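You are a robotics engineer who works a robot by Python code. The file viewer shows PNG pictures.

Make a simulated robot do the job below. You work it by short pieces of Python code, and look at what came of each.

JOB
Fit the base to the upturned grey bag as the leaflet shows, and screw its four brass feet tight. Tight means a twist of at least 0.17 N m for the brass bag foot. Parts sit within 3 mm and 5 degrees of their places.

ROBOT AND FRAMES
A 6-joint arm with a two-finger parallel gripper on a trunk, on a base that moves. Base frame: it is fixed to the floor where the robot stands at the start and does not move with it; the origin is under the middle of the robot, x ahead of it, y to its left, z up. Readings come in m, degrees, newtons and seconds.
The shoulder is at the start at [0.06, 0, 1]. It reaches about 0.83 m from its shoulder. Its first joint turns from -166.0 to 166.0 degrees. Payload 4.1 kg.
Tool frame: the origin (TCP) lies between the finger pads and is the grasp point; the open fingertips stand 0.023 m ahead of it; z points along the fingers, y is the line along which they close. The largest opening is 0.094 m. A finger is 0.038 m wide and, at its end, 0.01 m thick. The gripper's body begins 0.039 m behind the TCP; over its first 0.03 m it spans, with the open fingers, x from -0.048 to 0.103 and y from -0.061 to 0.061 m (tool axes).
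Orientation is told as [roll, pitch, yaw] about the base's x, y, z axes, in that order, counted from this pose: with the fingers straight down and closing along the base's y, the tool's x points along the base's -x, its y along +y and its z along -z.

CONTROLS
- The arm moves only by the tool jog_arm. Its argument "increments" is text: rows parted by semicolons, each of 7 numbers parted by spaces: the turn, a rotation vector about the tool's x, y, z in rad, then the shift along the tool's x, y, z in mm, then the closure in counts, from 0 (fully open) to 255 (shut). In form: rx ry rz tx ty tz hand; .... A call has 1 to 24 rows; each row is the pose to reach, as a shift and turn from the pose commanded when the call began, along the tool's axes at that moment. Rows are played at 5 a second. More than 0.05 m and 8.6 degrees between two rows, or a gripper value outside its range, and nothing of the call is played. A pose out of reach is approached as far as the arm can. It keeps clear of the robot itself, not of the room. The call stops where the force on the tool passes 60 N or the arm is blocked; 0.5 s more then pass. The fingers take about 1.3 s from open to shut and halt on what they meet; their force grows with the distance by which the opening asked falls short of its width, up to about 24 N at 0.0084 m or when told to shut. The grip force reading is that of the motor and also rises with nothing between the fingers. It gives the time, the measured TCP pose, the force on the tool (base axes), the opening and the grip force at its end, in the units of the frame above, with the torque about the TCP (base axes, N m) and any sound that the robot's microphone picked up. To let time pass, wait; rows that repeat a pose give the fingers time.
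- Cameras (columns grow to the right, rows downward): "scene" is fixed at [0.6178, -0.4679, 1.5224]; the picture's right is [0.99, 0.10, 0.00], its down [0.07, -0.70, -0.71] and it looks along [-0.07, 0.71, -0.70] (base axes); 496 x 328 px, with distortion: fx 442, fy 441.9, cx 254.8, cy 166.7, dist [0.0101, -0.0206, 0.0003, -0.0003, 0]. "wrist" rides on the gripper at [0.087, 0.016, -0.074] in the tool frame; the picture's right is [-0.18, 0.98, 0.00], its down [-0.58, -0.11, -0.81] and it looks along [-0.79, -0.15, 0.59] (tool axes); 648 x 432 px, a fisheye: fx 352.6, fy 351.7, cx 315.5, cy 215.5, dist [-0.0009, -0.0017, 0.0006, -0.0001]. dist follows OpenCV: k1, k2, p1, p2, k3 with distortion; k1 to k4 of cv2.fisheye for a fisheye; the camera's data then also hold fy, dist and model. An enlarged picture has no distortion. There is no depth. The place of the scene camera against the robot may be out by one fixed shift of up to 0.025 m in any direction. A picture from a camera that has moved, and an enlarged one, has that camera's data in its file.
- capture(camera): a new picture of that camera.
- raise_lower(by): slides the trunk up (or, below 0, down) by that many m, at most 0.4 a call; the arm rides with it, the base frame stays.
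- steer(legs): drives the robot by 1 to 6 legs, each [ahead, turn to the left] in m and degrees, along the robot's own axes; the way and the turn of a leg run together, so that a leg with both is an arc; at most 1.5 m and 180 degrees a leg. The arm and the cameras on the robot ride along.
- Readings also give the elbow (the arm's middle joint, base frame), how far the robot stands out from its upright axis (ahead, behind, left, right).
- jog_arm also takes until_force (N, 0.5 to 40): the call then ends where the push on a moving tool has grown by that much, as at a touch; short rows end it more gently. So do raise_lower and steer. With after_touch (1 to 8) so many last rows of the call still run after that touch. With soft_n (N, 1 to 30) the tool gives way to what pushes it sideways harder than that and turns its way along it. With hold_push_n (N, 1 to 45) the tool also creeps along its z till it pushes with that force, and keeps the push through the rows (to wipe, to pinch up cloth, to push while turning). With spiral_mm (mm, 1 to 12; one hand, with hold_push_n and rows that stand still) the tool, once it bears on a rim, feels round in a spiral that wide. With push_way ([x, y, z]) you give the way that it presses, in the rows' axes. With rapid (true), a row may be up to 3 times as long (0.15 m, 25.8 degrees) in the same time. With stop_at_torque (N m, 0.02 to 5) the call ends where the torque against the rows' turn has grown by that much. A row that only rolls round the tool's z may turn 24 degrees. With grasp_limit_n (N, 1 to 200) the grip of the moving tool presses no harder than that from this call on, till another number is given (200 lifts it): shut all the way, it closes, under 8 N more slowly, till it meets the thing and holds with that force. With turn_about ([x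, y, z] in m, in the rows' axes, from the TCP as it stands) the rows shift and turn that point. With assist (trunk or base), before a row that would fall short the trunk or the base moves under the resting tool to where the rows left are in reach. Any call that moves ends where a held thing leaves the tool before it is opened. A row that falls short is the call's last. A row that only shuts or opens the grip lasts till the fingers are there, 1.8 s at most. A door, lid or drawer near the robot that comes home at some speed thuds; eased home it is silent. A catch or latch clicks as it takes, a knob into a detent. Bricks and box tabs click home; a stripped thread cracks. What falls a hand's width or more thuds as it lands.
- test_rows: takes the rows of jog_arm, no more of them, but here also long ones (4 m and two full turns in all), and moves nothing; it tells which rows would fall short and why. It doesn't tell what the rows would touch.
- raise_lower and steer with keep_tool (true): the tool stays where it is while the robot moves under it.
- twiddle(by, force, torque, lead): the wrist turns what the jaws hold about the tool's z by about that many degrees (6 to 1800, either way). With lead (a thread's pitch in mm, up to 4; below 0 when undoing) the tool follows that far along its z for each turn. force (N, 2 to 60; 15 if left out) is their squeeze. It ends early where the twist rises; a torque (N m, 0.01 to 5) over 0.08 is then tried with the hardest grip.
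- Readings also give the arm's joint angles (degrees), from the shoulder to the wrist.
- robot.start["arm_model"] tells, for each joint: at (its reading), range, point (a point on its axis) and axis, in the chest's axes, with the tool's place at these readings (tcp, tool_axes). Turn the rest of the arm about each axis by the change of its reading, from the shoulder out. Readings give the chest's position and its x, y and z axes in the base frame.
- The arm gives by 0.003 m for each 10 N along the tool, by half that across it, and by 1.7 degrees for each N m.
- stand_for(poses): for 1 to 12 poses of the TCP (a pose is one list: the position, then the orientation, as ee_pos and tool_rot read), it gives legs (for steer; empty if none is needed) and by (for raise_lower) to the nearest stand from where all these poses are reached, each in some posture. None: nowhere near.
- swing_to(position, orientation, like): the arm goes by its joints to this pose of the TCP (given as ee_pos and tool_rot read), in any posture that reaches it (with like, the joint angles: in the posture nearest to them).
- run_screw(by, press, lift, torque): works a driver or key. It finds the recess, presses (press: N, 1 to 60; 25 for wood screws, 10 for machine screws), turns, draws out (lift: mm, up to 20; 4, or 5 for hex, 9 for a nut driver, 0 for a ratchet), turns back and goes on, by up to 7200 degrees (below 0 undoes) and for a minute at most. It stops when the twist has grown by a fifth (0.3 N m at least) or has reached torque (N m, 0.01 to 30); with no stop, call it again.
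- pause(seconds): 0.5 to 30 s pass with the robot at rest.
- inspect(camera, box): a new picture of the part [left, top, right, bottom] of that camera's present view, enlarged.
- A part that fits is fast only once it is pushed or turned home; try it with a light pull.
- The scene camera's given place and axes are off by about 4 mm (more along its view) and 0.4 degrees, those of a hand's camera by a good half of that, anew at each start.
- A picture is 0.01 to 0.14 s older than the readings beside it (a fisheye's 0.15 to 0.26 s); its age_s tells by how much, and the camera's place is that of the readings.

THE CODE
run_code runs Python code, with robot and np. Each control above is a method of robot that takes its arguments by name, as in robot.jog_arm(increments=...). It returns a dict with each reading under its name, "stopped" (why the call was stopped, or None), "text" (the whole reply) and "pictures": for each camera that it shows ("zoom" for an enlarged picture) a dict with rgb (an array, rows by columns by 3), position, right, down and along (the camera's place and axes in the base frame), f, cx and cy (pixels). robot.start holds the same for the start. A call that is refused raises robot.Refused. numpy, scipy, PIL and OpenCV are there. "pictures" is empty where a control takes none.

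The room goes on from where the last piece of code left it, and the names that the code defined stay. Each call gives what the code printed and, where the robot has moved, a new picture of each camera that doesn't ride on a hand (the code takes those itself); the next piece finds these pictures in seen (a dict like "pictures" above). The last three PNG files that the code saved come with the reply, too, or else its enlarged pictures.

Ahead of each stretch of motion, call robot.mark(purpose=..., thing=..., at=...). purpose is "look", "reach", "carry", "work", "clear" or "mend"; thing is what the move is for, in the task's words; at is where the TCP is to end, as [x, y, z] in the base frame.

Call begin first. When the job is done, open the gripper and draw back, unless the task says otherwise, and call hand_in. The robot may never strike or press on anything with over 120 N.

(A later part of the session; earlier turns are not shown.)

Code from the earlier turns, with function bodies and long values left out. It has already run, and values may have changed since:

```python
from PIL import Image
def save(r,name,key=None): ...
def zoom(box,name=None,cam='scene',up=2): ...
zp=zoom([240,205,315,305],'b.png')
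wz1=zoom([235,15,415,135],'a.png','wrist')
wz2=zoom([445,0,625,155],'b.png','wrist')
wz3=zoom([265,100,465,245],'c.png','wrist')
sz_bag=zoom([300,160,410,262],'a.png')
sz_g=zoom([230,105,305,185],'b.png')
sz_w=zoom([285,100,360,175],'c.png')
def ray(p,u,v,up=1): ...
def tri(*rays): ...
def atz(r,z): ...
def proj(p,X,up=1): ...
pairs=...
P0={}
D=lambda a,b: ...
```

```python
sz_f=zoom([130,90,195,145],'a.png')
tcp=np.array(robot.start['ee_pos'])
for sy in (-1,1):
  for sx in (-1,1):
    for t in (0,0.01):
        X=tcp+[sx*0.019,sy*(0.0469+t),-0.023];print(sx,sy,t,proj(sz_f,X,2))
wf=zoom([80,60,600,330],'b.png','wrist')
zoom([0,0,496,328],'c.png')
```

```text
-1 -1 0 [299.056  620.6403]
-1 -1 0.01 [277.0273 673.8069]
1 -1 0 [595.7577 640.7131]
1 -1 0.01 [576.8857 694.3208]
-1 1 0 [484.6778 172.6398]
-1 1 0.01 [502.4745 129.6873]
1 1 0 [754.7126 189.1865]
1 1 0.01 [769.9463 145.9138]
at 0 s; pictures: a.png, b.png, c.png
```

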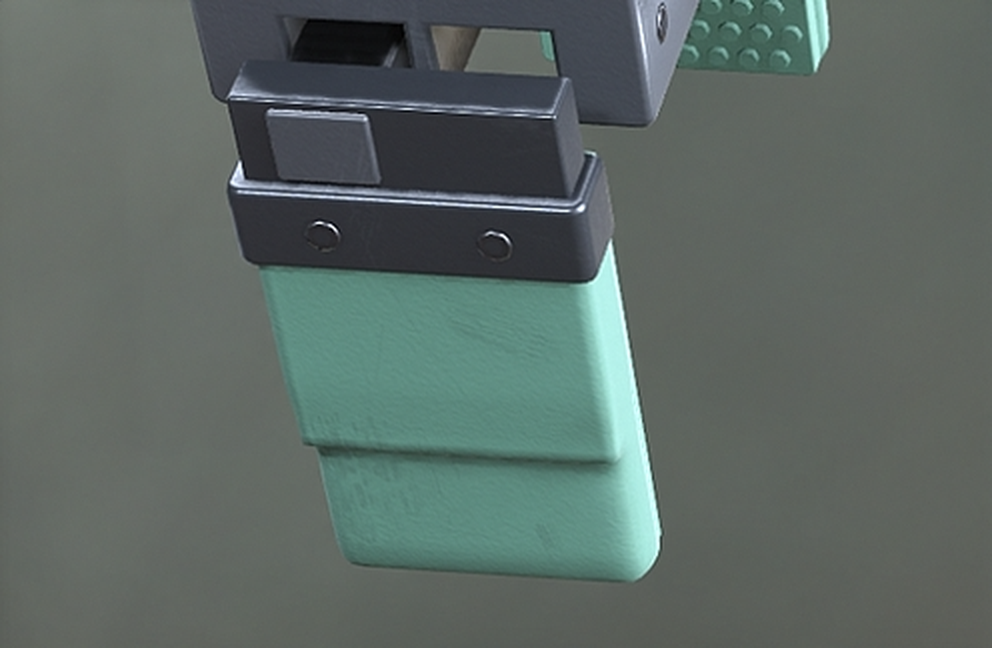

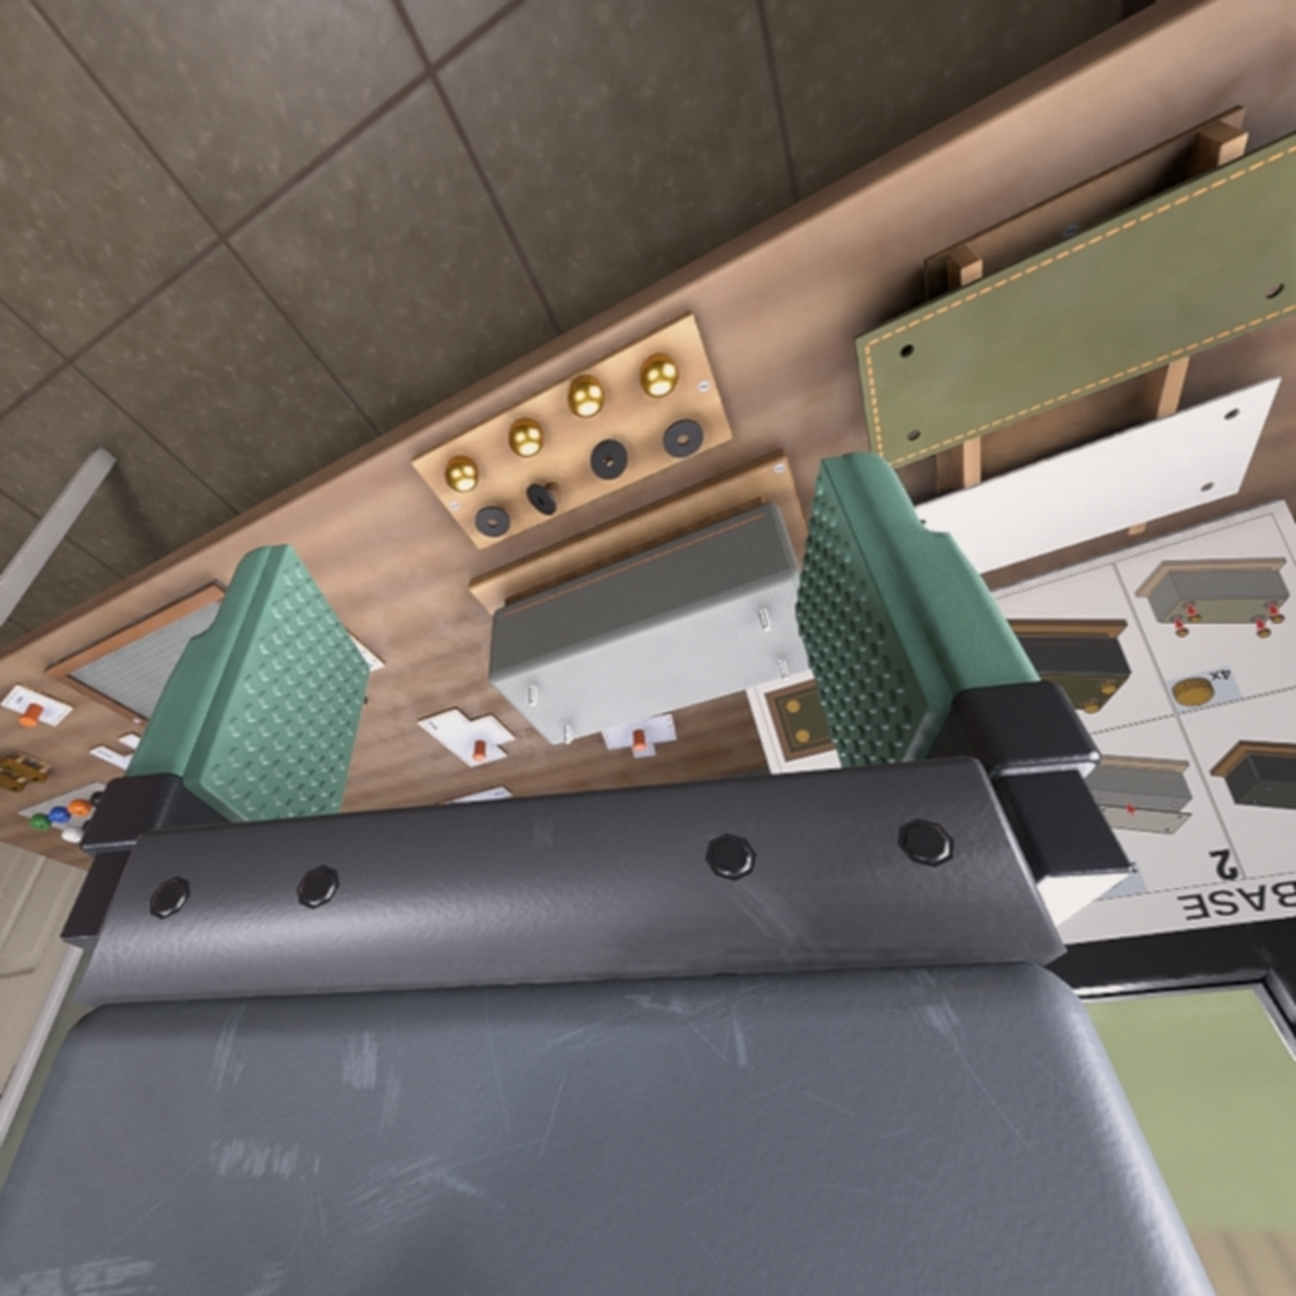

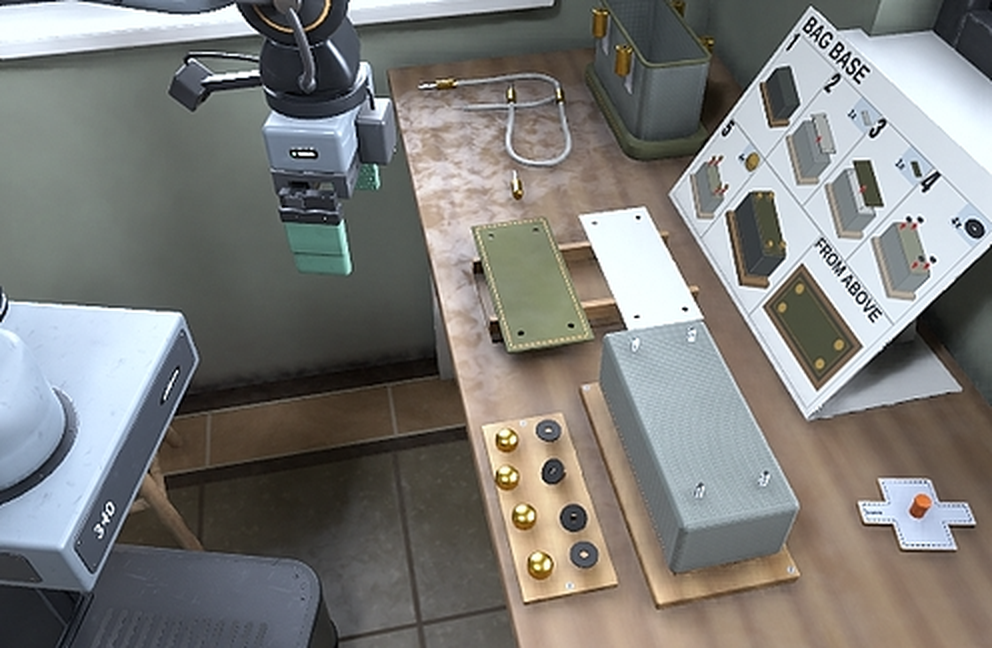

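```python
from scipy.optimize import least_squares
from scipy.spatial.transform import Rotation as Rot
SCENE_POS=np.array([0.6178,-0.4679,1.5224])
def is_scene(p): return np.linalg.norm(np.array(p['position'])-SCENE_POS)<1e-3
CAL=np.zeros(12)
def cor(p,c=None):
    c=CAL if c is None else c
    q=dict(p);R=np.stack([p['right'],p['down'],p['along']],1)
    U,S,Vt=np.linalg.svd(R);R=U@Vt
    if is_scene(p): q['position']=p['position']+c[:3];R2=R@Rot.from_rotvec(c[3:6]).as_matrix()
    else: q['position']=p['position']+R@c[6:9];R2=R@Rot.from_rotvec(c[9:12]).as_matrix()
    q['right'],q['down'],q['along']=R2.T
    return q
OBS=[] # (name,pic,u,v,up,sigma_px)
for k,(a,b) in pairs.items():
    if k.startswith('foot') or k.endswith('_bot') or k=='railNL': continue
    OBS.append((k,a[0],a[1],a[2],2,1.5));OBS.append((k,b[0],b[1],b[2],2,1.5))
KNOWN=[(tcp+[-0.019,-0.0569,-0.023],sz_f,346,568,2,8),(tcp+[0.019,-0.0569,-0.023],sz_f,645,587,2,8),(tcp+[0.019,0.0469,-0.023],sz_f,815,77,2,8)]
LEVEL=[['stud_NL_top','stud_FL_top','stud_NR_top','stud_FR_top'],['g_NL','g_FL','g_NR','g_FR','gc_NL','gc_FL','gc_NR'],['w_NL','w_FL','wc_NL','wc_FL'],['trayNL','trayFL','trayFR'],['trayscrewL','trayscrewR'],['wash1','wash4']]
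def bundle(verbose=True):
    global CAL
    names=sorted({o[0] for o in OBS})
    X0=[]
    for n in names:
        rs=[ray(cor(o[1]),o[2],o[3],o[4]) for o in OBS if o[0]==n]
        X0.append(tri(*rs)[0] if len(rs)>1 else atz(rs[0],0.8))
    idx={n:i for i,n in enumerate(names)}
    def res(x):
        c=x[:12];X=x[12:].reshape(-1,3);r=[];cache={}
        def C(p):
            if id(p) not in cache: cache[id(p)]=cor(p,c)
            return cache[id(p)]
        for n,p,u,v,up,s in OBS: r+=list((proj(C(p),X[idx[n]],up)-[u,v])/s)
        for Xk,p,u,v,up,s in KNOWN: r+=list((proj(C(p),Xk,up)-[u,v])/s)
        for g in LEVEL:
            z=np.array([X[idx[n],2] for n in g if n in idx]);r+=list((z-z.mean())/0.0002)
        r+=list(c[:3]/0.015)+list(c[3:6]/0.005)+list(c[6:9]/0.002)+list(c[9:12]/0.003)
        return np.array(r)
    s=least_squares(res,np.r_[CAL,np.ravel(X0)],x_scale=0.001,loss='soft_l1',f_scale=2)
    CAL=s.x[:12];X=s.x[12:].reshape(-1,3)
    cov=np.linalg.inv(s.jac.T@s.jac);sd=np.sqrt(np.diag(cov))
    P={n:X[idx[n]] for n in names}
    if verbose:
        print('cal',CAL,'\nsd',sd[:12],'rms',np.sqrt(np.mean(s.fun**2)))
        for n in names: print(n,P[n],sd[12+3*idx[n]:15+3*idx[n]]*1e3,[np.round(s.fun[2*i:2*i+2],1).tolist() for i,o in enumerate(OBS) if o[0]==n])
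    return P
P=bundle()
D=lambda a,b:round(np.linalg.norm(P[a]-P[b])*1e3,1)
print(D('stud_NL_top','stud_FL_top'),D('stud_NR_top','stud_FR_top'),D('stud_NL_top','stud_NR_top'),D('stud_FL_top','stud_FR_top'))
print(D('g_NL','g_FL'),D('g_NR','g_FR'),D('g_NL','g_NR'),D('g_FL','g_FR'),D('gc_NL','gc_FL'),D('gc_NL','gc_NR'),D('wc_NL','wc_FL'),D('w_NL','w_FL'))
```

```text
cal [-0.0097 -0.0051 -0.0066 -0.0097  0.0016  0.0036 -0.0004 -0.0005  0.0007 -0.0002  0.003   0.0014] 
sd [0.0028 0.0052 0.0049 0.0022 0.0031 0.0029 0.0016 0.0016 0.0015 0.0024 0.0027 0.0022] rms 0.37984110580789676
bagscrew [0.6353 0.1809 0.7684] [2.569  2.7944 4.1146] [[0.2, -0.2], [-0.1, -0.1]]
g_FL [0.5589 0.4349 0.7863] [2.152  5.1715 3.9417] [[-0.3, 0.2], [0.2, 0.4]]
g_FR [0.6136 0.261  0.7863] [2.4101 3.4827 3.9351] [[-0.4, 0.4], [0.5, 0.7]]
g_NL [0.501  0.4168 0.7863] [1.7653 4.9597 3.9411] [[0.1, 0.1], [0.0, -0.1]]
g_NR [0.5554 0.2428 0.7863] [1.9035 3.2638 3.9324] [[-0.2, -0.1], [-0.0, 0.2]]
gc_FL [0.5713 0.466  0.7863] [2.2852 5.5095 3.9428] [[-0.1, -0.5], [-0.3, -0.1]]
gc_NL [0.4734 0.4352 0.7863] [1.6838 5.1509 3.9419] [[0.6, 0.1], [-0.1, -0.4]]
gc_NR [0.5432 0.2114 0.7863] [1.7849 2.9793 3.9308] [[0.4, -0.2], [-0.3, -0.5]]
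stud_FL_top [0.7368 0.1724 0.8804] [3.4346 2.7547 3.0284] [[-0.4, -0.3], [-0.1, 0.5]]
stud_FR_top [ 0.7916 -0.0016  0.8804] [3.9992 2.0906 3.0335] [[0.0, 0.3], [0.2, -0.2]]
stud_NL_top [0.6794 0.1541 0.8804] [2.8521 2.5506 3.0257] [[0.9, -1.9], [-0.8, -0.9]]
stud_NR_top [ 0.7335 -0.0198  0.8804] [3.3888 1.9982 3.0249] [[0.0, 0.1], [0.0, -0.1]]
trayFL [0.6095 0.1482 0.7605] [2.3182 2.5369 4.1231] [[0.1, 0.4], [0.2, -0.0]]
trayFR [ 0.6729 -0.054   0.7605] [2.9187 2.0745 4.1254] [[-0.2, 0.1], [0.1, 0.2]]
trayNL [0.523  0.1212 0.7605] [1.6015 2.2758 4.1197] [[-0.6, 0.2], [0.2, 0.3]]
trayscrewL [0.5682 0.128  0.762 ] [1.9557 2.3591 4.1028] [[0.5, -0.2], [-0.2, -0.3]]
trayscrewR [ 0.6276 -0.0613  0.762 ] [2.4877 2.0409 4.1038] [[0.0, -0.2], [-0.1, 0.0]]
w_FL [0.6945 0.4775 0.7851] [3.361  5.7137 4.113 ] [[-0.1, 0.3], [0.2, 0.3]]
w_NL [0.6362 0.4594 0.7851] [2.8058 5.4809 4.1112] [[0.0, 0.6], [0.4, 0.2]]
wash1 [0.5963 0.1125 0.7738] [2.1703 2.277  3.9854] [[-0.0, 0.2], [0.1, 0.0]]
wash2 [0.6034 0.0607 0.7718] [2.2357 2.0342 4.0137] [[0.2, -0.1], [-0.1, -0.1]]
wash3 [0.6277 0.0063 0.7724] [2.4598 1.9458 4.0186] [[-0.3, 0.3], [0.2, 0.2]]
wash4 [ 0.6392 -0.0333  0.7738] [2.5699 1.9761 3.9865] [[-0.3, 0.1], [0.1, 0.2]]
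wc_FL [0.704  0.5019 0.785 ] [3.4771 5.9809 4.1143] [[-0.2, -0.5], [-0.3, 0.0]]
wc_NL [0.6152 0.4736 0.7851] [2.6412 5.6207 4.1116] [[0.1, 0.2], [0.1, -0.0]]
60.2 61.0 182.1 182.4
60.7 60.9 182.3 182.3 102.6 234.4 93.1 61.0
at 0 s; pictures: none, as the robot has not moved
```

```python
d=P['stud_NL_top']+P['stud_FL_top']-P['stud_NR_top']-P['stud_FR_top'];TH=np.arctan2(-d[0],d[1]);print(np.degrees(TH))
U=np.array([np.cos(TH),np.sin(TH),0]);V=np.array([-np.sin(TH),np.cos(TH),0]);Z=np.array([0,0,1.])
T=np.stack([U,V,Z],1)
tf=lambda X:(np.asarray(X)@T)
fb=lambda x:T@np.asarray(x,float)
for k in P:print(k,tf(P[k])*1e3)
def az(p,u,v,z,up=2): return tf(atz(ray(cor(p),u,v,up),z))*1e3
def t2(a,b): 
    X,e=tri(ray(cor(a[0]),a[1],a[2],2),ray(cor(b[0]),b[1],b[2],2));return tf(X)*1e3,round(e[0]*1e3,2)
print('white',[az(sz_w,*q,0.7851) for q in [(483,518),(694,486),(776,529),(449,577)]])
print('green FR',az(sz_g,756,538,0.7863))
print('rail L near',t2((sz_g,256,203),(wz2,800,326)),t2((sz_g,261,222),(wz2,751,350)))
print('rail R near',t2((sz_g,325,444),(wz2,321,555)),t2((sz_g,332,467),(wz2,284,572)))
print('rack base',t2((sz_g,337,545),(wz2,220,560)),t2((sz_g,251,238),(wz2,795,283)))
print('rail far',[az(sz_w,*q,0.783) for q in [(615,142),(624,160),(745,384),(756,404)]])
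for k in pairs:
    if k.startswith('foot') or k.endswith('_bot'): print(k,t2(*pairs[k]))
sz_all=zoom([0,0,496,328])
print('leaflet corner',t2((sz_all,668,192),(wz2,865,988)),az(sz_bag,832,335,0.755))
print('table edge',[az(sz_all,*q,0.755) for q in [(391,75),(445,330),(520,640)]])
print('table edge',[az(wz1,*q,0.755) for q in [(0,752),(1296,40)]])
zoom([262,112,312,150],'a.png');zoom([240,150,305,185],'b.png');zoom([470,0,560,60],'c.png','wrist')
```

```text
17.38535544402379
bagscrew [660.3753 -17.1924 768.3741]
g_FL [663.2951 248.0521 786.2764]
g_FR [663.5175  65.7666 786.2784]
g_NL [602.6117 248.0346 786.293 ]
g_NR [602.5836  65.753  786.2771]
gc_FL [684.3995 274.0116 786.2771]
gc_NL [581.8395 273.8335 786.313 ]
gc_NR [581.5074  39.405  786.3026]
stud_FL_top [754.6254 -55.6656 880.3569]
stud_FR_top [ 754.9793 -238.0377  880.4436]
stud_NL_top [694.3822 -55.9369 880.4171]
stud_NR_top [ 694.0283 -238.0472  880.4197]
trayFL [625.9039 -40.6566 760.5208]
trayFR [ 626.0503 -252.6379  760.4948]
trayNL [535.2969 -40.6113 760.4857]
trayscrewL [580.4915 -47.6723 761.9953]
trayscrewR [ 580.5797 -245.9813  761.9708]
w_FL [805.4182 248.2152 785.0583]
w_NL [744.4033 248.2939 785.0707]
wash1 [602.6627 -70.7797 773.7964]
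wash2 [ 593.9982 -122.3705  771.7765]
wash3 [ 600.9532 -181.5408  772.3732]
wash4 [ 600.0704 -222.7704  773.7778]
wc_FL [821.7806 268.5943 785.0387]
wc_NL [728.6333 268.1287 785.0674]
white [array([744.715 ,  66.0679, 785.1   ]), array([805.4527,  66.0854, 785.1   ]), array([821.4319,  45.4332, 785.1   ]), array([728.7589,  46.246 , 785.1   ])]
green FR [684.4121  39.0026 786.3   ]
rail L near (array([572.8824, 217.5821, 781.5628]), 0.19) (array([572.4993, 206.8799, 782.6917]), 0.1)
rail R near (array([573.0416, 106.2429, 781.8763]), 0.04) (array([573.1182,  96.5122, 781.6564]), 0.1)
rack base (array([572.1532,  85.6473, 760.1873]), 0.12) (array([572.6464, 226.937 , 759.7464]), 0.78)
rail far [array([835.3424, 216.1822, 783.    ]), array([835.1296, 207.3936, 783.    ]), array([835.1552, 104.7234, 783.    ]), array([835.2116,  96.1525, 783.    ])]
stud_NL_bot (array([694.1536, -55.2039, 864.5831]), 0.11)
stud_FL_bot (array([755.1101, -55.0262, 864.5749]), 0.18)
stud_NR_bot (array([ 694.5537, -238.0565,  864.5364]), 0.08)
stud_FR_bot (array([ 755.0676, -238.051 ,  864.7545]), 0.23)
foot1 (array([556.9815, -70.5656, 767.4164]), 0.04)
foot2 (array([ 547.2285, -117.7821,  767.5939]), 0.11)
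foot3 (array([ 554.2336, -166.9967,  767.0832]), 0.03)
foot4 (array([ 557.085 , -222.6592,  767.0925]), 0.08)
leaflet corner (array([875.605 , 320.4945, 763.195 ]), 1.49) [ 892.5277 -103.104   755.    ]
table edge [array([526.446 , 753.3724, 755.    ]), array([519.9023, 121.0552, 755.    ]), array([ 524.0233, -284.643 ,  755.    ])]
table edge [array([ 522.0812, -266.7635,  755.    ]), array([521.4492,   6.9439, 755.    ])]
at 0 s; pictures: a.png, b.png, c.png
```

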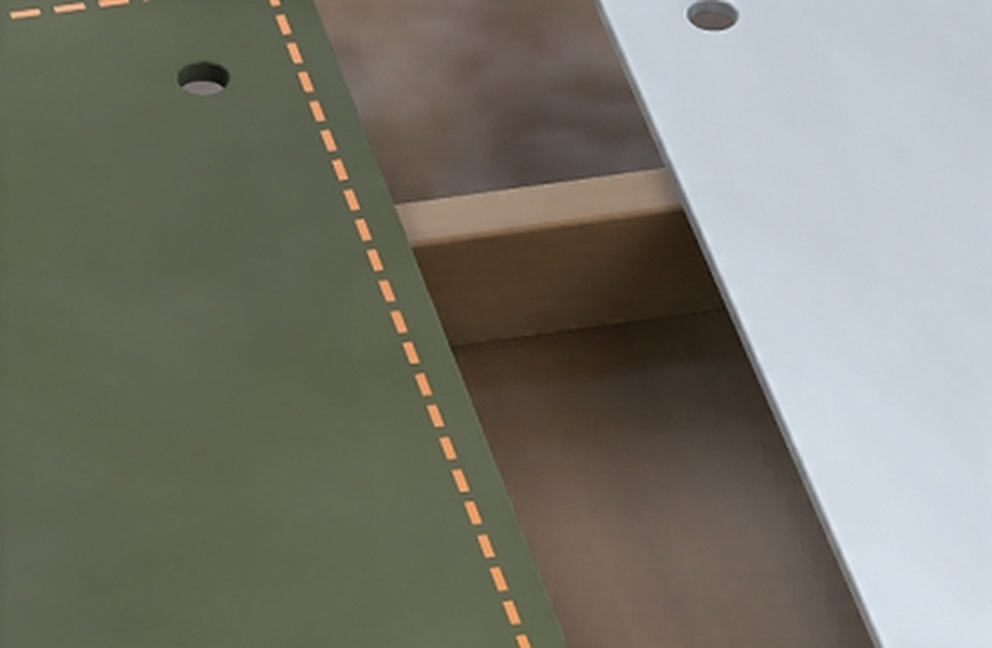

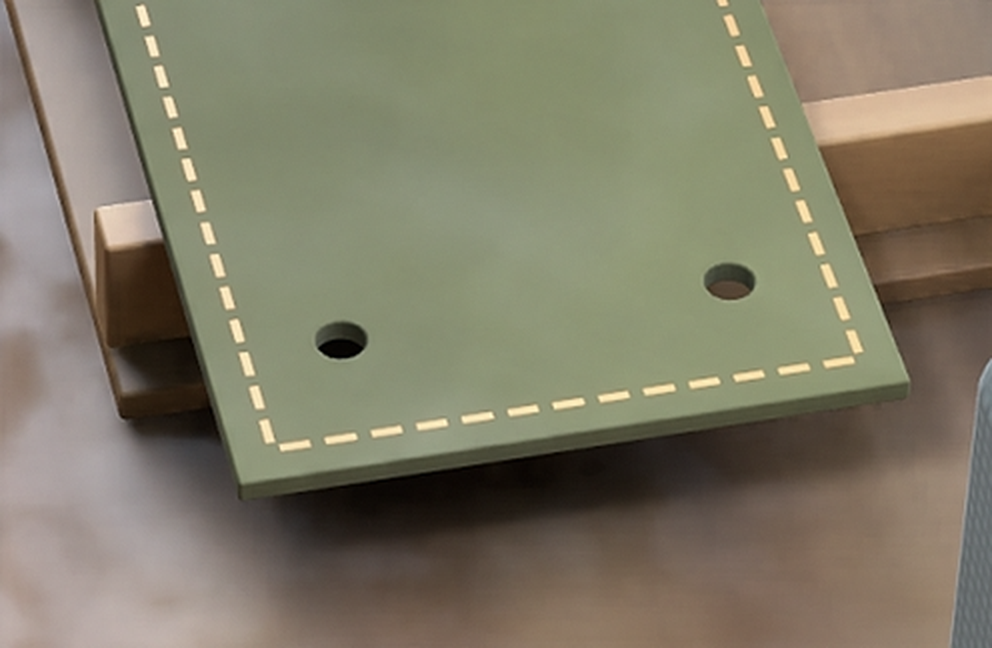

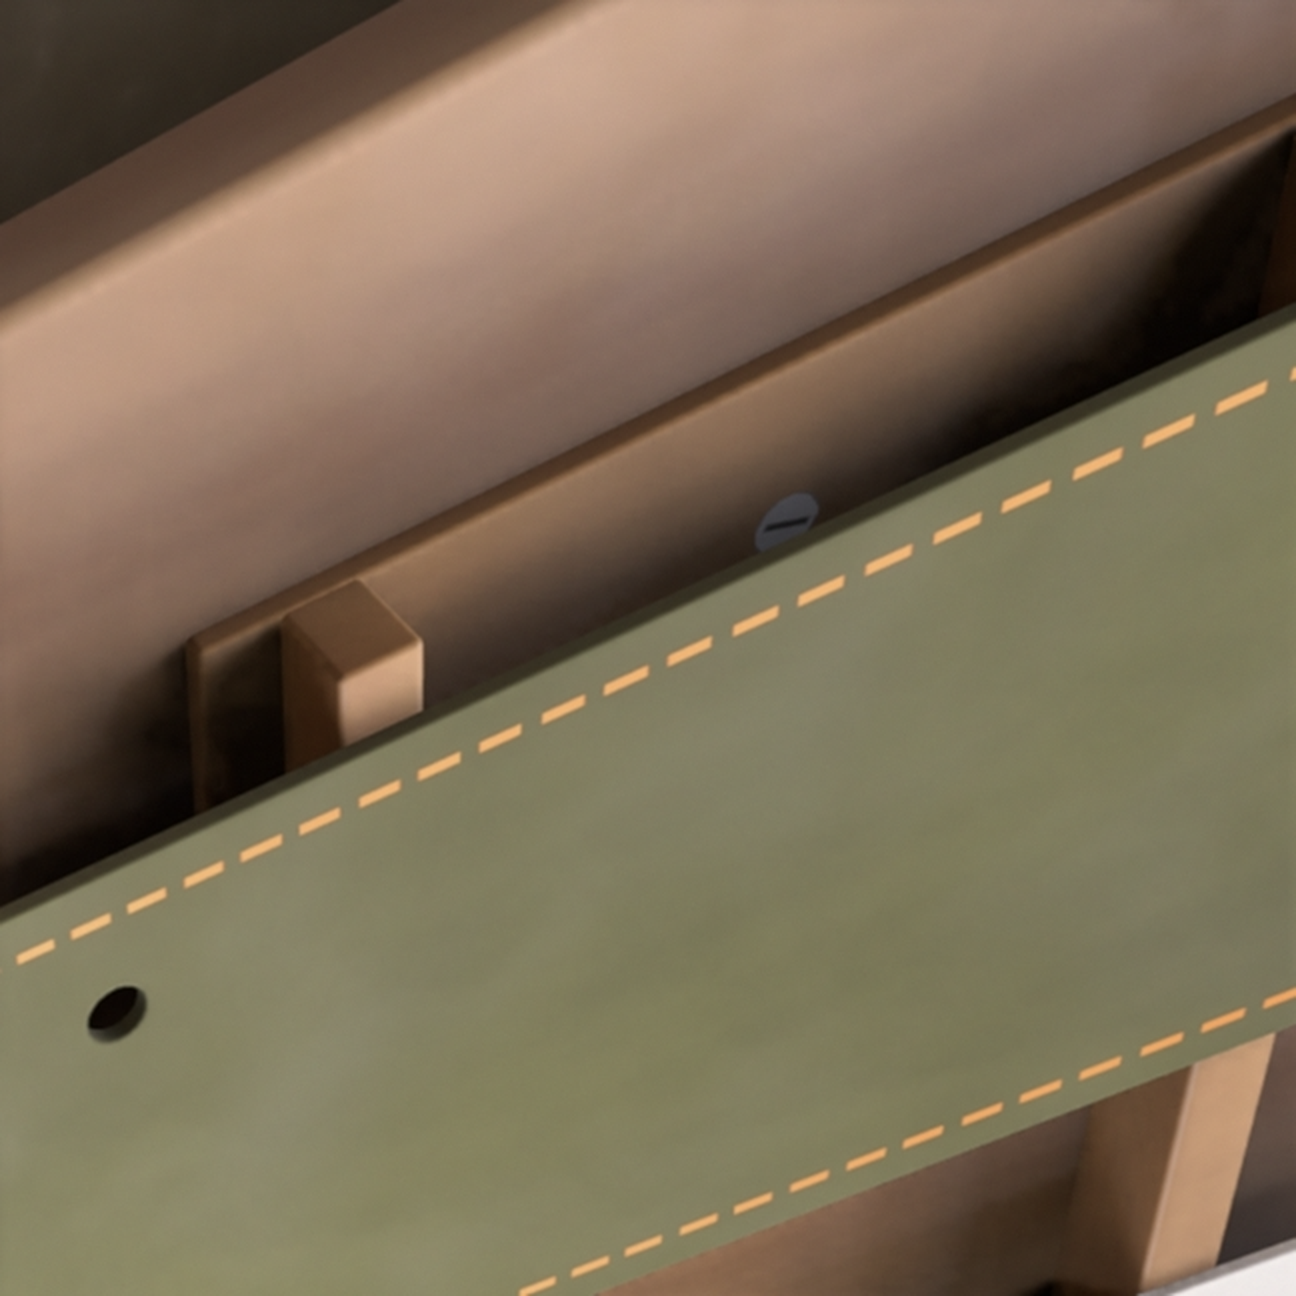

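```python
AM=robot.start['arm_model']
R0=np.diag([-1.,1,-1])
def rpy2R(rpy): return Rot.from_euler('xyz',rpy,degrees=True).as_matrix()@R0
def R2rpy(R): return Rot.from_matrix(R@R0.T).as_euler('xyz',degrees=True)
def fk(q,chest,CR=np.eye(3),full=False):
    R=np.eye(3);t=np.zeros(3);pts=[]
    for i in range(7):
        a=np.array(AM['axis'][i]);p=np.array(AM['point'][i]);pts.append(chest+CR@(R@p+t))
        if np.linalg.norm(a)<0.5: continue
        Ri=Rot.from_rotvec(a/np.linalg.norm(a)*np.radians(q[i]-AM['at'][i])).as_matrix()
        t=R@(p-Ri@p)+t;R=R@Ri
    X=chest+CR@(R@np.array(AM['tcp'])+t);Rt=CR@R@np.array(AM['tool_axes']).T
    return (X,Rt,pts) if full else (X,Rt)
def ik(X,R,q0,chest,CR=np.eye(3)):
    ii=[0,1,3,4,5,6]
    def f(x):
        q=np.zeros(7);q[ii]=x;Xa,Ra=fk(q,chest,CR)
        return np.r_[(Xa-X)*1000,Rot.from_matrix(Ra@R.T).as_rotvec()*300,(x-np.array(q0)[ii])*1e-3]
    s=least_squares(f,np.array(q0,float)[ii]);q=np.zeros(7);q[ii]=s.x
    return q,np.linalg.norm(s.fun[:6])
THd=np.degrees(TH)
def Rdown(yaw): return rpy2R([0,0,THd+yaw])
def Rside(a,up=1):
    a=np.radians(a);z=U*np.cos(a)-Z*np.sin(a);y=up*(U*np.sin(a)+Z*np.cos(a));return np.stack([np.cross(y,z),y,z],1)
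for zz in (0.2,0.3,0.4): print('base front',zz,atz(ray(cor(sz_all),320,600,2),zz))
for zz in (0.8,0.84): print('chest',zz,atz(ray(cor(sz_all),182,312,2),zz),atz(ray(cor(sz_all),70,548,2),zz))
q0=np.array(robot.start['joint angles'])
for fwd,turn in [(0.15,0),(0.15,17)]:
    h=np.radians(turn);pos=np.array([fwd*np.sinc(h/np.pi),fwd*(1-np.cos(h))/h if h else 0,1.0]);CR=Rot.from_euler('z',h).as_matrix()
    print(fwd,turn,pos)
    for n,X,R,qs in [('white',[.775,.157,.805],Rdown(90),q0),('white hi',[.775,.157,.93],Rdown(-90),q0),('far stud',[.755,-.238,.93],Rdown(0),q0),('foot',[.55,-.07,.79],Rdown(0),q0),
        ('green+',[.58,.157,.795],Rside(20,1),[-50,20,0,130,40,-60,60]),('green-',[.58,.157,.795],Rside(20,-1),[-50,20,0,130,40,-60,-60]),('gplace+',[.668,-.147,.88],Rside(3,1),[0,20,0,130,0,-60,60]),('gplace-',[.668,-.147,.88],Rside(3,-1),[0,20,0,130,0,-60,-60])]:
        q,e=ik(fb(X),R,qs,pos,CR);print('  ',n,q.round(0),round(e,1),fk(q,pos,CR,True)[2][5])
print(robot.stand_for(poses=[list(fb(X))+list(R2rpy(R)) for X,R in [([.775,.157,.805],Rdown(90)),([.775,.157,.93],Rdown(90)),([.755,-.238,.93],Rdown(0)),([.55,-.07,.79],Rdown(0)),([.58,.157,.795],Rside(20,1)),([.668,-.147,.88],Rside(3,1))]])['text'])
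sz_h=zoom([75,0,215,145],'a.png')
```

```text
base front 0.2 [0.2394 0.1825 0.2   ]
base front 0.3 [0.2674 0.1327 0.3   ]
base front 0.4 [0.2954 0.0829 0.4   ]
chest 0.8 [0.1558 0.2272 0.8   ] [ 0.1643 -0.0875  0.8   ]
chest 0.84 [0.181 0.188 0.84 ] [ 0.1891 -0.1091  0.84  ]
0.15 0 [0.15 0.   1.  ]
   white [-38.  65.   0.  52.   0.  63. -69.] 0.0 [0.6926 0.3813 0.982 ]
   white hi [-38.  56.   0.  47.   0.  77. 111.] 0.0 [0.6926 0.3813 1.107 ]
   far stud [  0.  47.   0.  63.  -0.  70. -18.] 0.0 [ 0.7915 -0.0015  1.107 ]
   foot [-16.  28.   0. 128.  -0.  24.  -1.] 0.0 [0.5457 0.0975 0.967 ]
   green+ [-63.  46.   0. 130.  47. -68.  87.] 0.0 [0.3478 0.2734 0.8554]
   green- [-63.  46.   0. 130.  47. -68. -93.] 0.0 [0.3478 0.2734 0.8554]
   gplace+ [ -1.  39.   0. 134. -16. -80.  92.] 0.0 [0.5127 0.0065 0.8892]
   gplace- [ -1.  39.   0. 134. -16. -80. -88.] 0.0 [0.5127 0.0065 0.8892]
0.15 17 [0.1478 0.0221 1.    ]
   white [-18.  60.   0.  61.  -0.  59. -72.] 0.0 [0.6926 0.3814 0.982 ]
   white hi [-18.  50.   0.  57.   0.  73. 108.] 0.0 [0.6926 0.3814 1.107 ]
   far stud [ 21.  48.   0.  60.   0.  71. -21.] 0.0 [ 0.7915 -0.0015  1.107 ]
   foot [  7.  27.   0. 129.  -0.  24.  -8.] 0.0 [0.5457 0.0975 0.967 ]
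   green+ [-42.  45.   0. 136.  41. -71.  91.] 0.0 [0.3478 0.2734 0.8554]
   green- [-42.  45.   0. 136.  41. -71. -89.] 0.0 [0.3478 0.2734 0.8554]
   gplace+ [ 23.  40.   0. 132. -24. -80.  93.] 0.0 [0.5127 0.0065 0.8892]
   gplace- [ 23.  40.   0. 132. -24. -80. -87.] 0.0 [0.5127 0.0065 0.8892]
legs: [[0.225, 0.0], [0.0, 15.0]]
by: 0.0
at 0 s; pictures: scene, a.png
```

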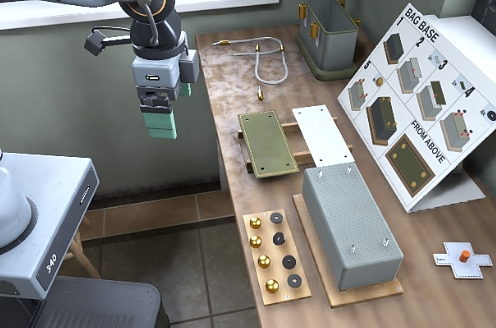

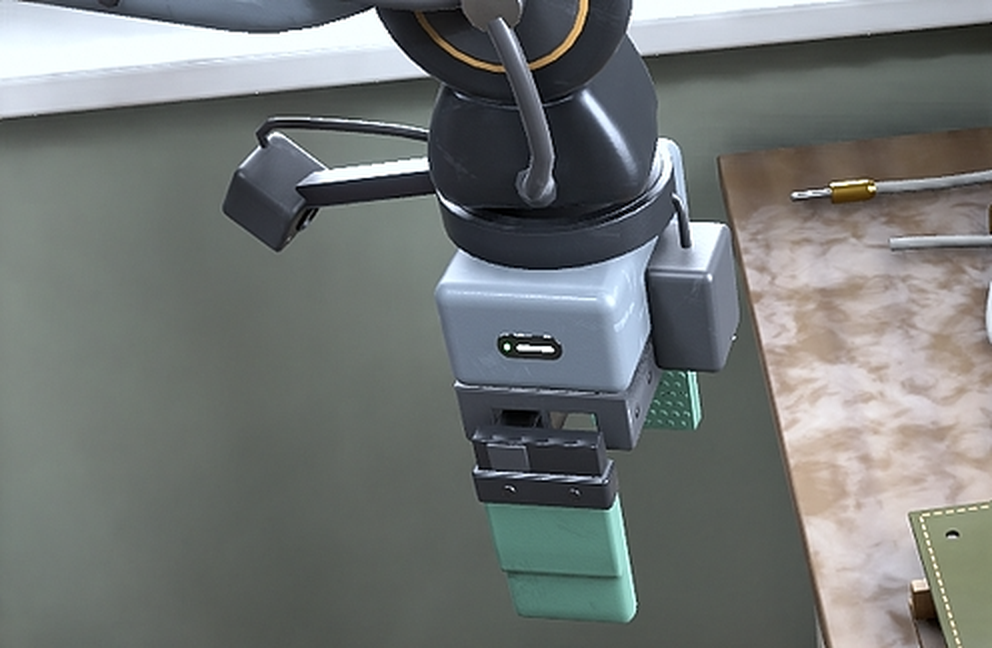

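```python
from scipy.spatial.transform import Slerp
from scipy.interpolate import PchipInterpolator
LOG=[]
def show(r):
    global LAST
    LAST=r;LOG.append(r)
    print('t',r['clock'],'stop',r['stopped'],'| uvz',(tf(r['ee_pos'])*1e3).round(1),'rot',r['tool_rot'],'F',tf(r['ft_force']).round(1),'M',tf(r['wrist_torque']).round(2),'w',r['gripper_width'],'gf',r['grasp_force'],'q',r['joint angles'])
robot.mark(purpose='reach',thing='white base stiffener',at=list(fb([.565,.028,1.11])))
r=robot.steer(legs=[[0.14,17]]);show(r);print(r['text'])
```

```text
t 1.6 stop None | uvz [ 566.8   25.7 1109.4] rot [0.0, 0.0, 16.7] F [-0.   0.9 -0.2] M [ 0.   -0.02  0.03] w 0.0938 gf 0.1 q [-8.1, -0.6, 0.0, 101.3, 0.0, 79.4, 8.1]
clock: 1.6
ee_pos: [0.5332, 0.1939, 1.1094]
tool_rot: [0.0, 0.0, 16.7]
ft_force: [-0.3, 0.8, -0.2]
wrist_torque: [0.01, -0.02, 0.03]
gripper_width: 0.0938
grasp_force: 0.1
joint angles: [-8.1, -0.6, 0.0, 101.3, 0.0, 79.4, 8.1]
elbow: [0.2284, 0.0505, 1.3143]
trunk travel left (down, up): [-0.43, 0.16]
robot x, y, heading: [0.1418, 0.0184, 16.8]
stands out: [0.475, 0.255, 0.276, 0.268]
chest position: [0.1406, 0.0204, 1.0007]
chest axes: [[0.9577, 0.2879, -0.0002], [-0.2879, 0.9577, -0.0001], [0.0001, 0.0002, 1.0]]
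at 2 s; pictures: scene
```

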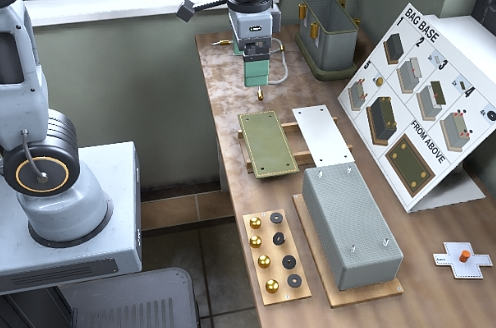

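```python
import cv2
from scipy import ndimage as ndi
def cap(cam='wrist',name=None):
    p=robot.capture(camera=cam)['pictures'][cam]
    if name:
        im=Image.fromarray(p['rgb']);im.resize((im.width*2,im.height*2),Image.LANCZOS).save(name)
    return p
SC=robot.start['pictures']['scene']
def zat(raw,X,half=None,name=None):
    cam='scene' if is_scene(raw) else 'wrist'
    H,W=raw['rgb'].shape[:2]
    u,v=proj(cor(raw),X);half=half or (20 if cam=='scene' else 40)
    hw=half*1.5 if cam=='scene' else half
    box=[int(max(0,u-hw)),int(max(0,v-half)),int(min(W,u+hw)),int(min(H,v+half))]
    return zoom(box,name,cam)
def rect(p,X,half=0.008,res=0.00005,e1=None,e2=None):
    # picture of the plane through X: right = -V (e1), down = -U (e2), as the robot sees the table
    e1=-V if e1 is None else e1;e2=-U if e2 is None else e2
    g=np.arange(-half,half+res/2,res);A,B=np.meshgrid(g,g)
    uv=proj(cor(p),X+A[...,None]*e1+B[...,None]*e2).astype(np.float32)
    return cv2.remap(np.ascontiguousarray(p['rgb']),uv[...,0],uv[...,1],cv2.INTER_CUBIC)
def sheet(ims,name,cols=4):
    h=max(i.shape[0] for i in ims);w=max(i.shape[1] for i in ims);rows=(len(ims)+cols-1)//cols
    S=np.zeros((rows*h,min(cols,len(ims))*w,3),np.uint8)
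    for k,i in enumerate(ims): S[k//cols*h:k//cols*h+i.shape[0],k%cols*w:k%cols*w+i.shape[1]]=i
    Image.fromarray(S).save(name)
w1=cap('wrist','a.png')
s1f=zat(SC,np.array(LAST['ee_pos'])+[0,0,-0.01],30,'b.png')
POSE1=(np.array(LAST['ee_pos']),rpy2R(LAST['tool_rot']))
```

```text
at 2 s; pictures: a.png, b.png
```

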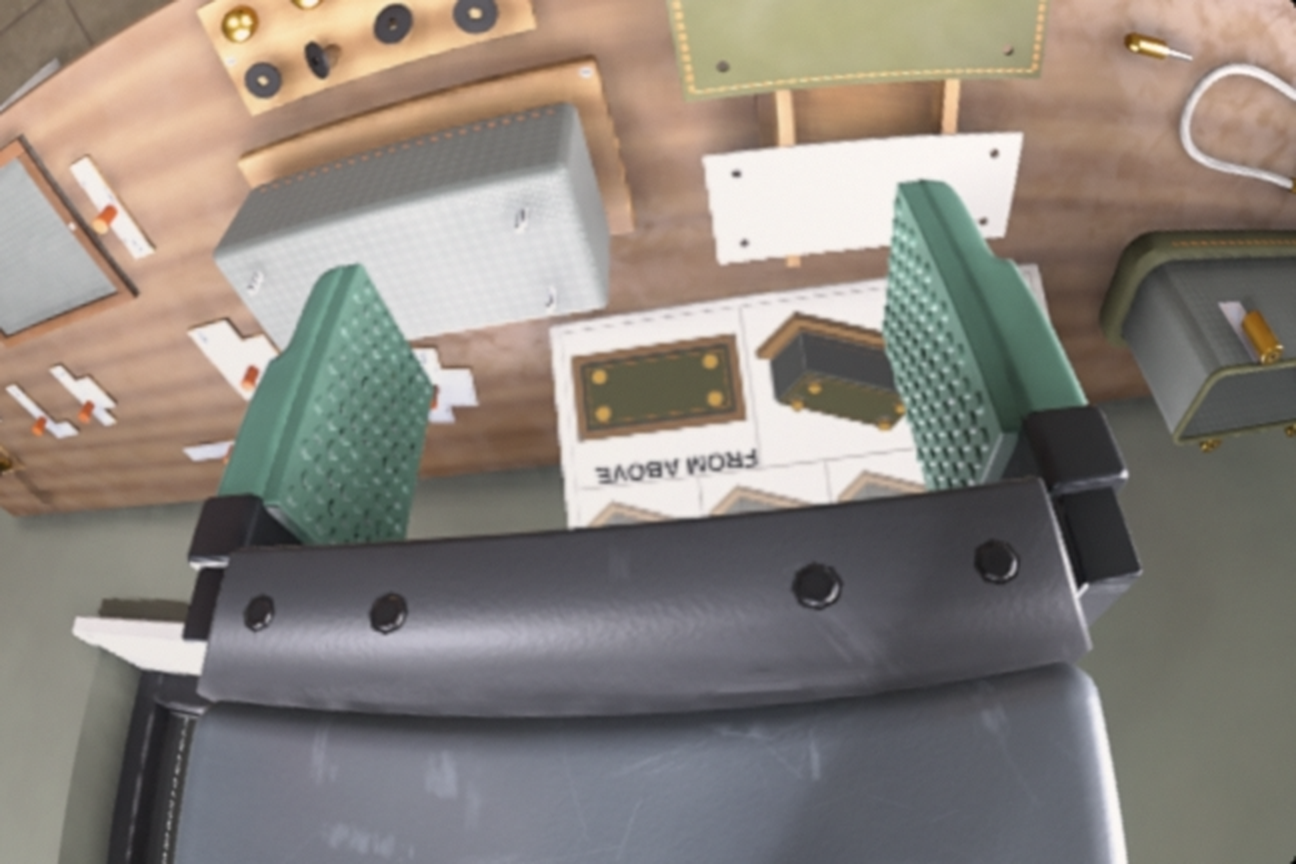

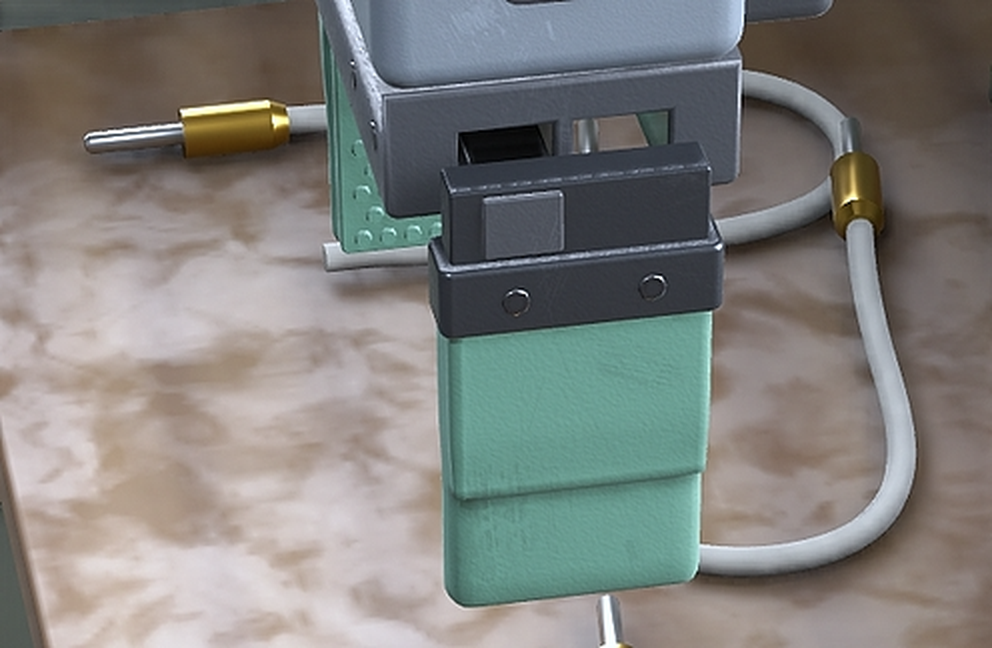

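```python
P['w_NR']=fb([.7447,.0661,.7851]);P['w_FR']=fb([.8055,.0661,.7851])
names=['w_NL','w_FL','w_NR','w_FR','g_FL','g_FR','bagscrew','trayscrewR','wash4','stud_NL_top','stud_FL_top','stud_NR_top']
Z1={n:zat(w1,P[n],25) for n in names}
def crossed(im):
    im=im.copy();c=im.shape[0]//2;im[c,::4]=(255,0,0);im[::4,c]=(255,0,0);return im
sheet([crossed(rect(Z1[n],P[n])) for n in names],'a.png')
names2=['w_NL','w_FL','w_NR','w_FR','g_NL','g_FL','g_NR','g_FR','bagscrew','trayscrewR','trayscrewL','wash1','wash4','stud_NL_top','stud_FL_top','stud_NR_top','stud_FR_top']
ZS={n:zat(SC,P[n],14) for n in names2}
sheet([crossed(rect(ZS[n],P[n])) for n in names2],'b.png',5)
print(ZS['w_NL']['f'],Z1['w_NR']['f'])
```

```text
5110.5 2417.3
at 2 s; pictures: a.png, b.png
```

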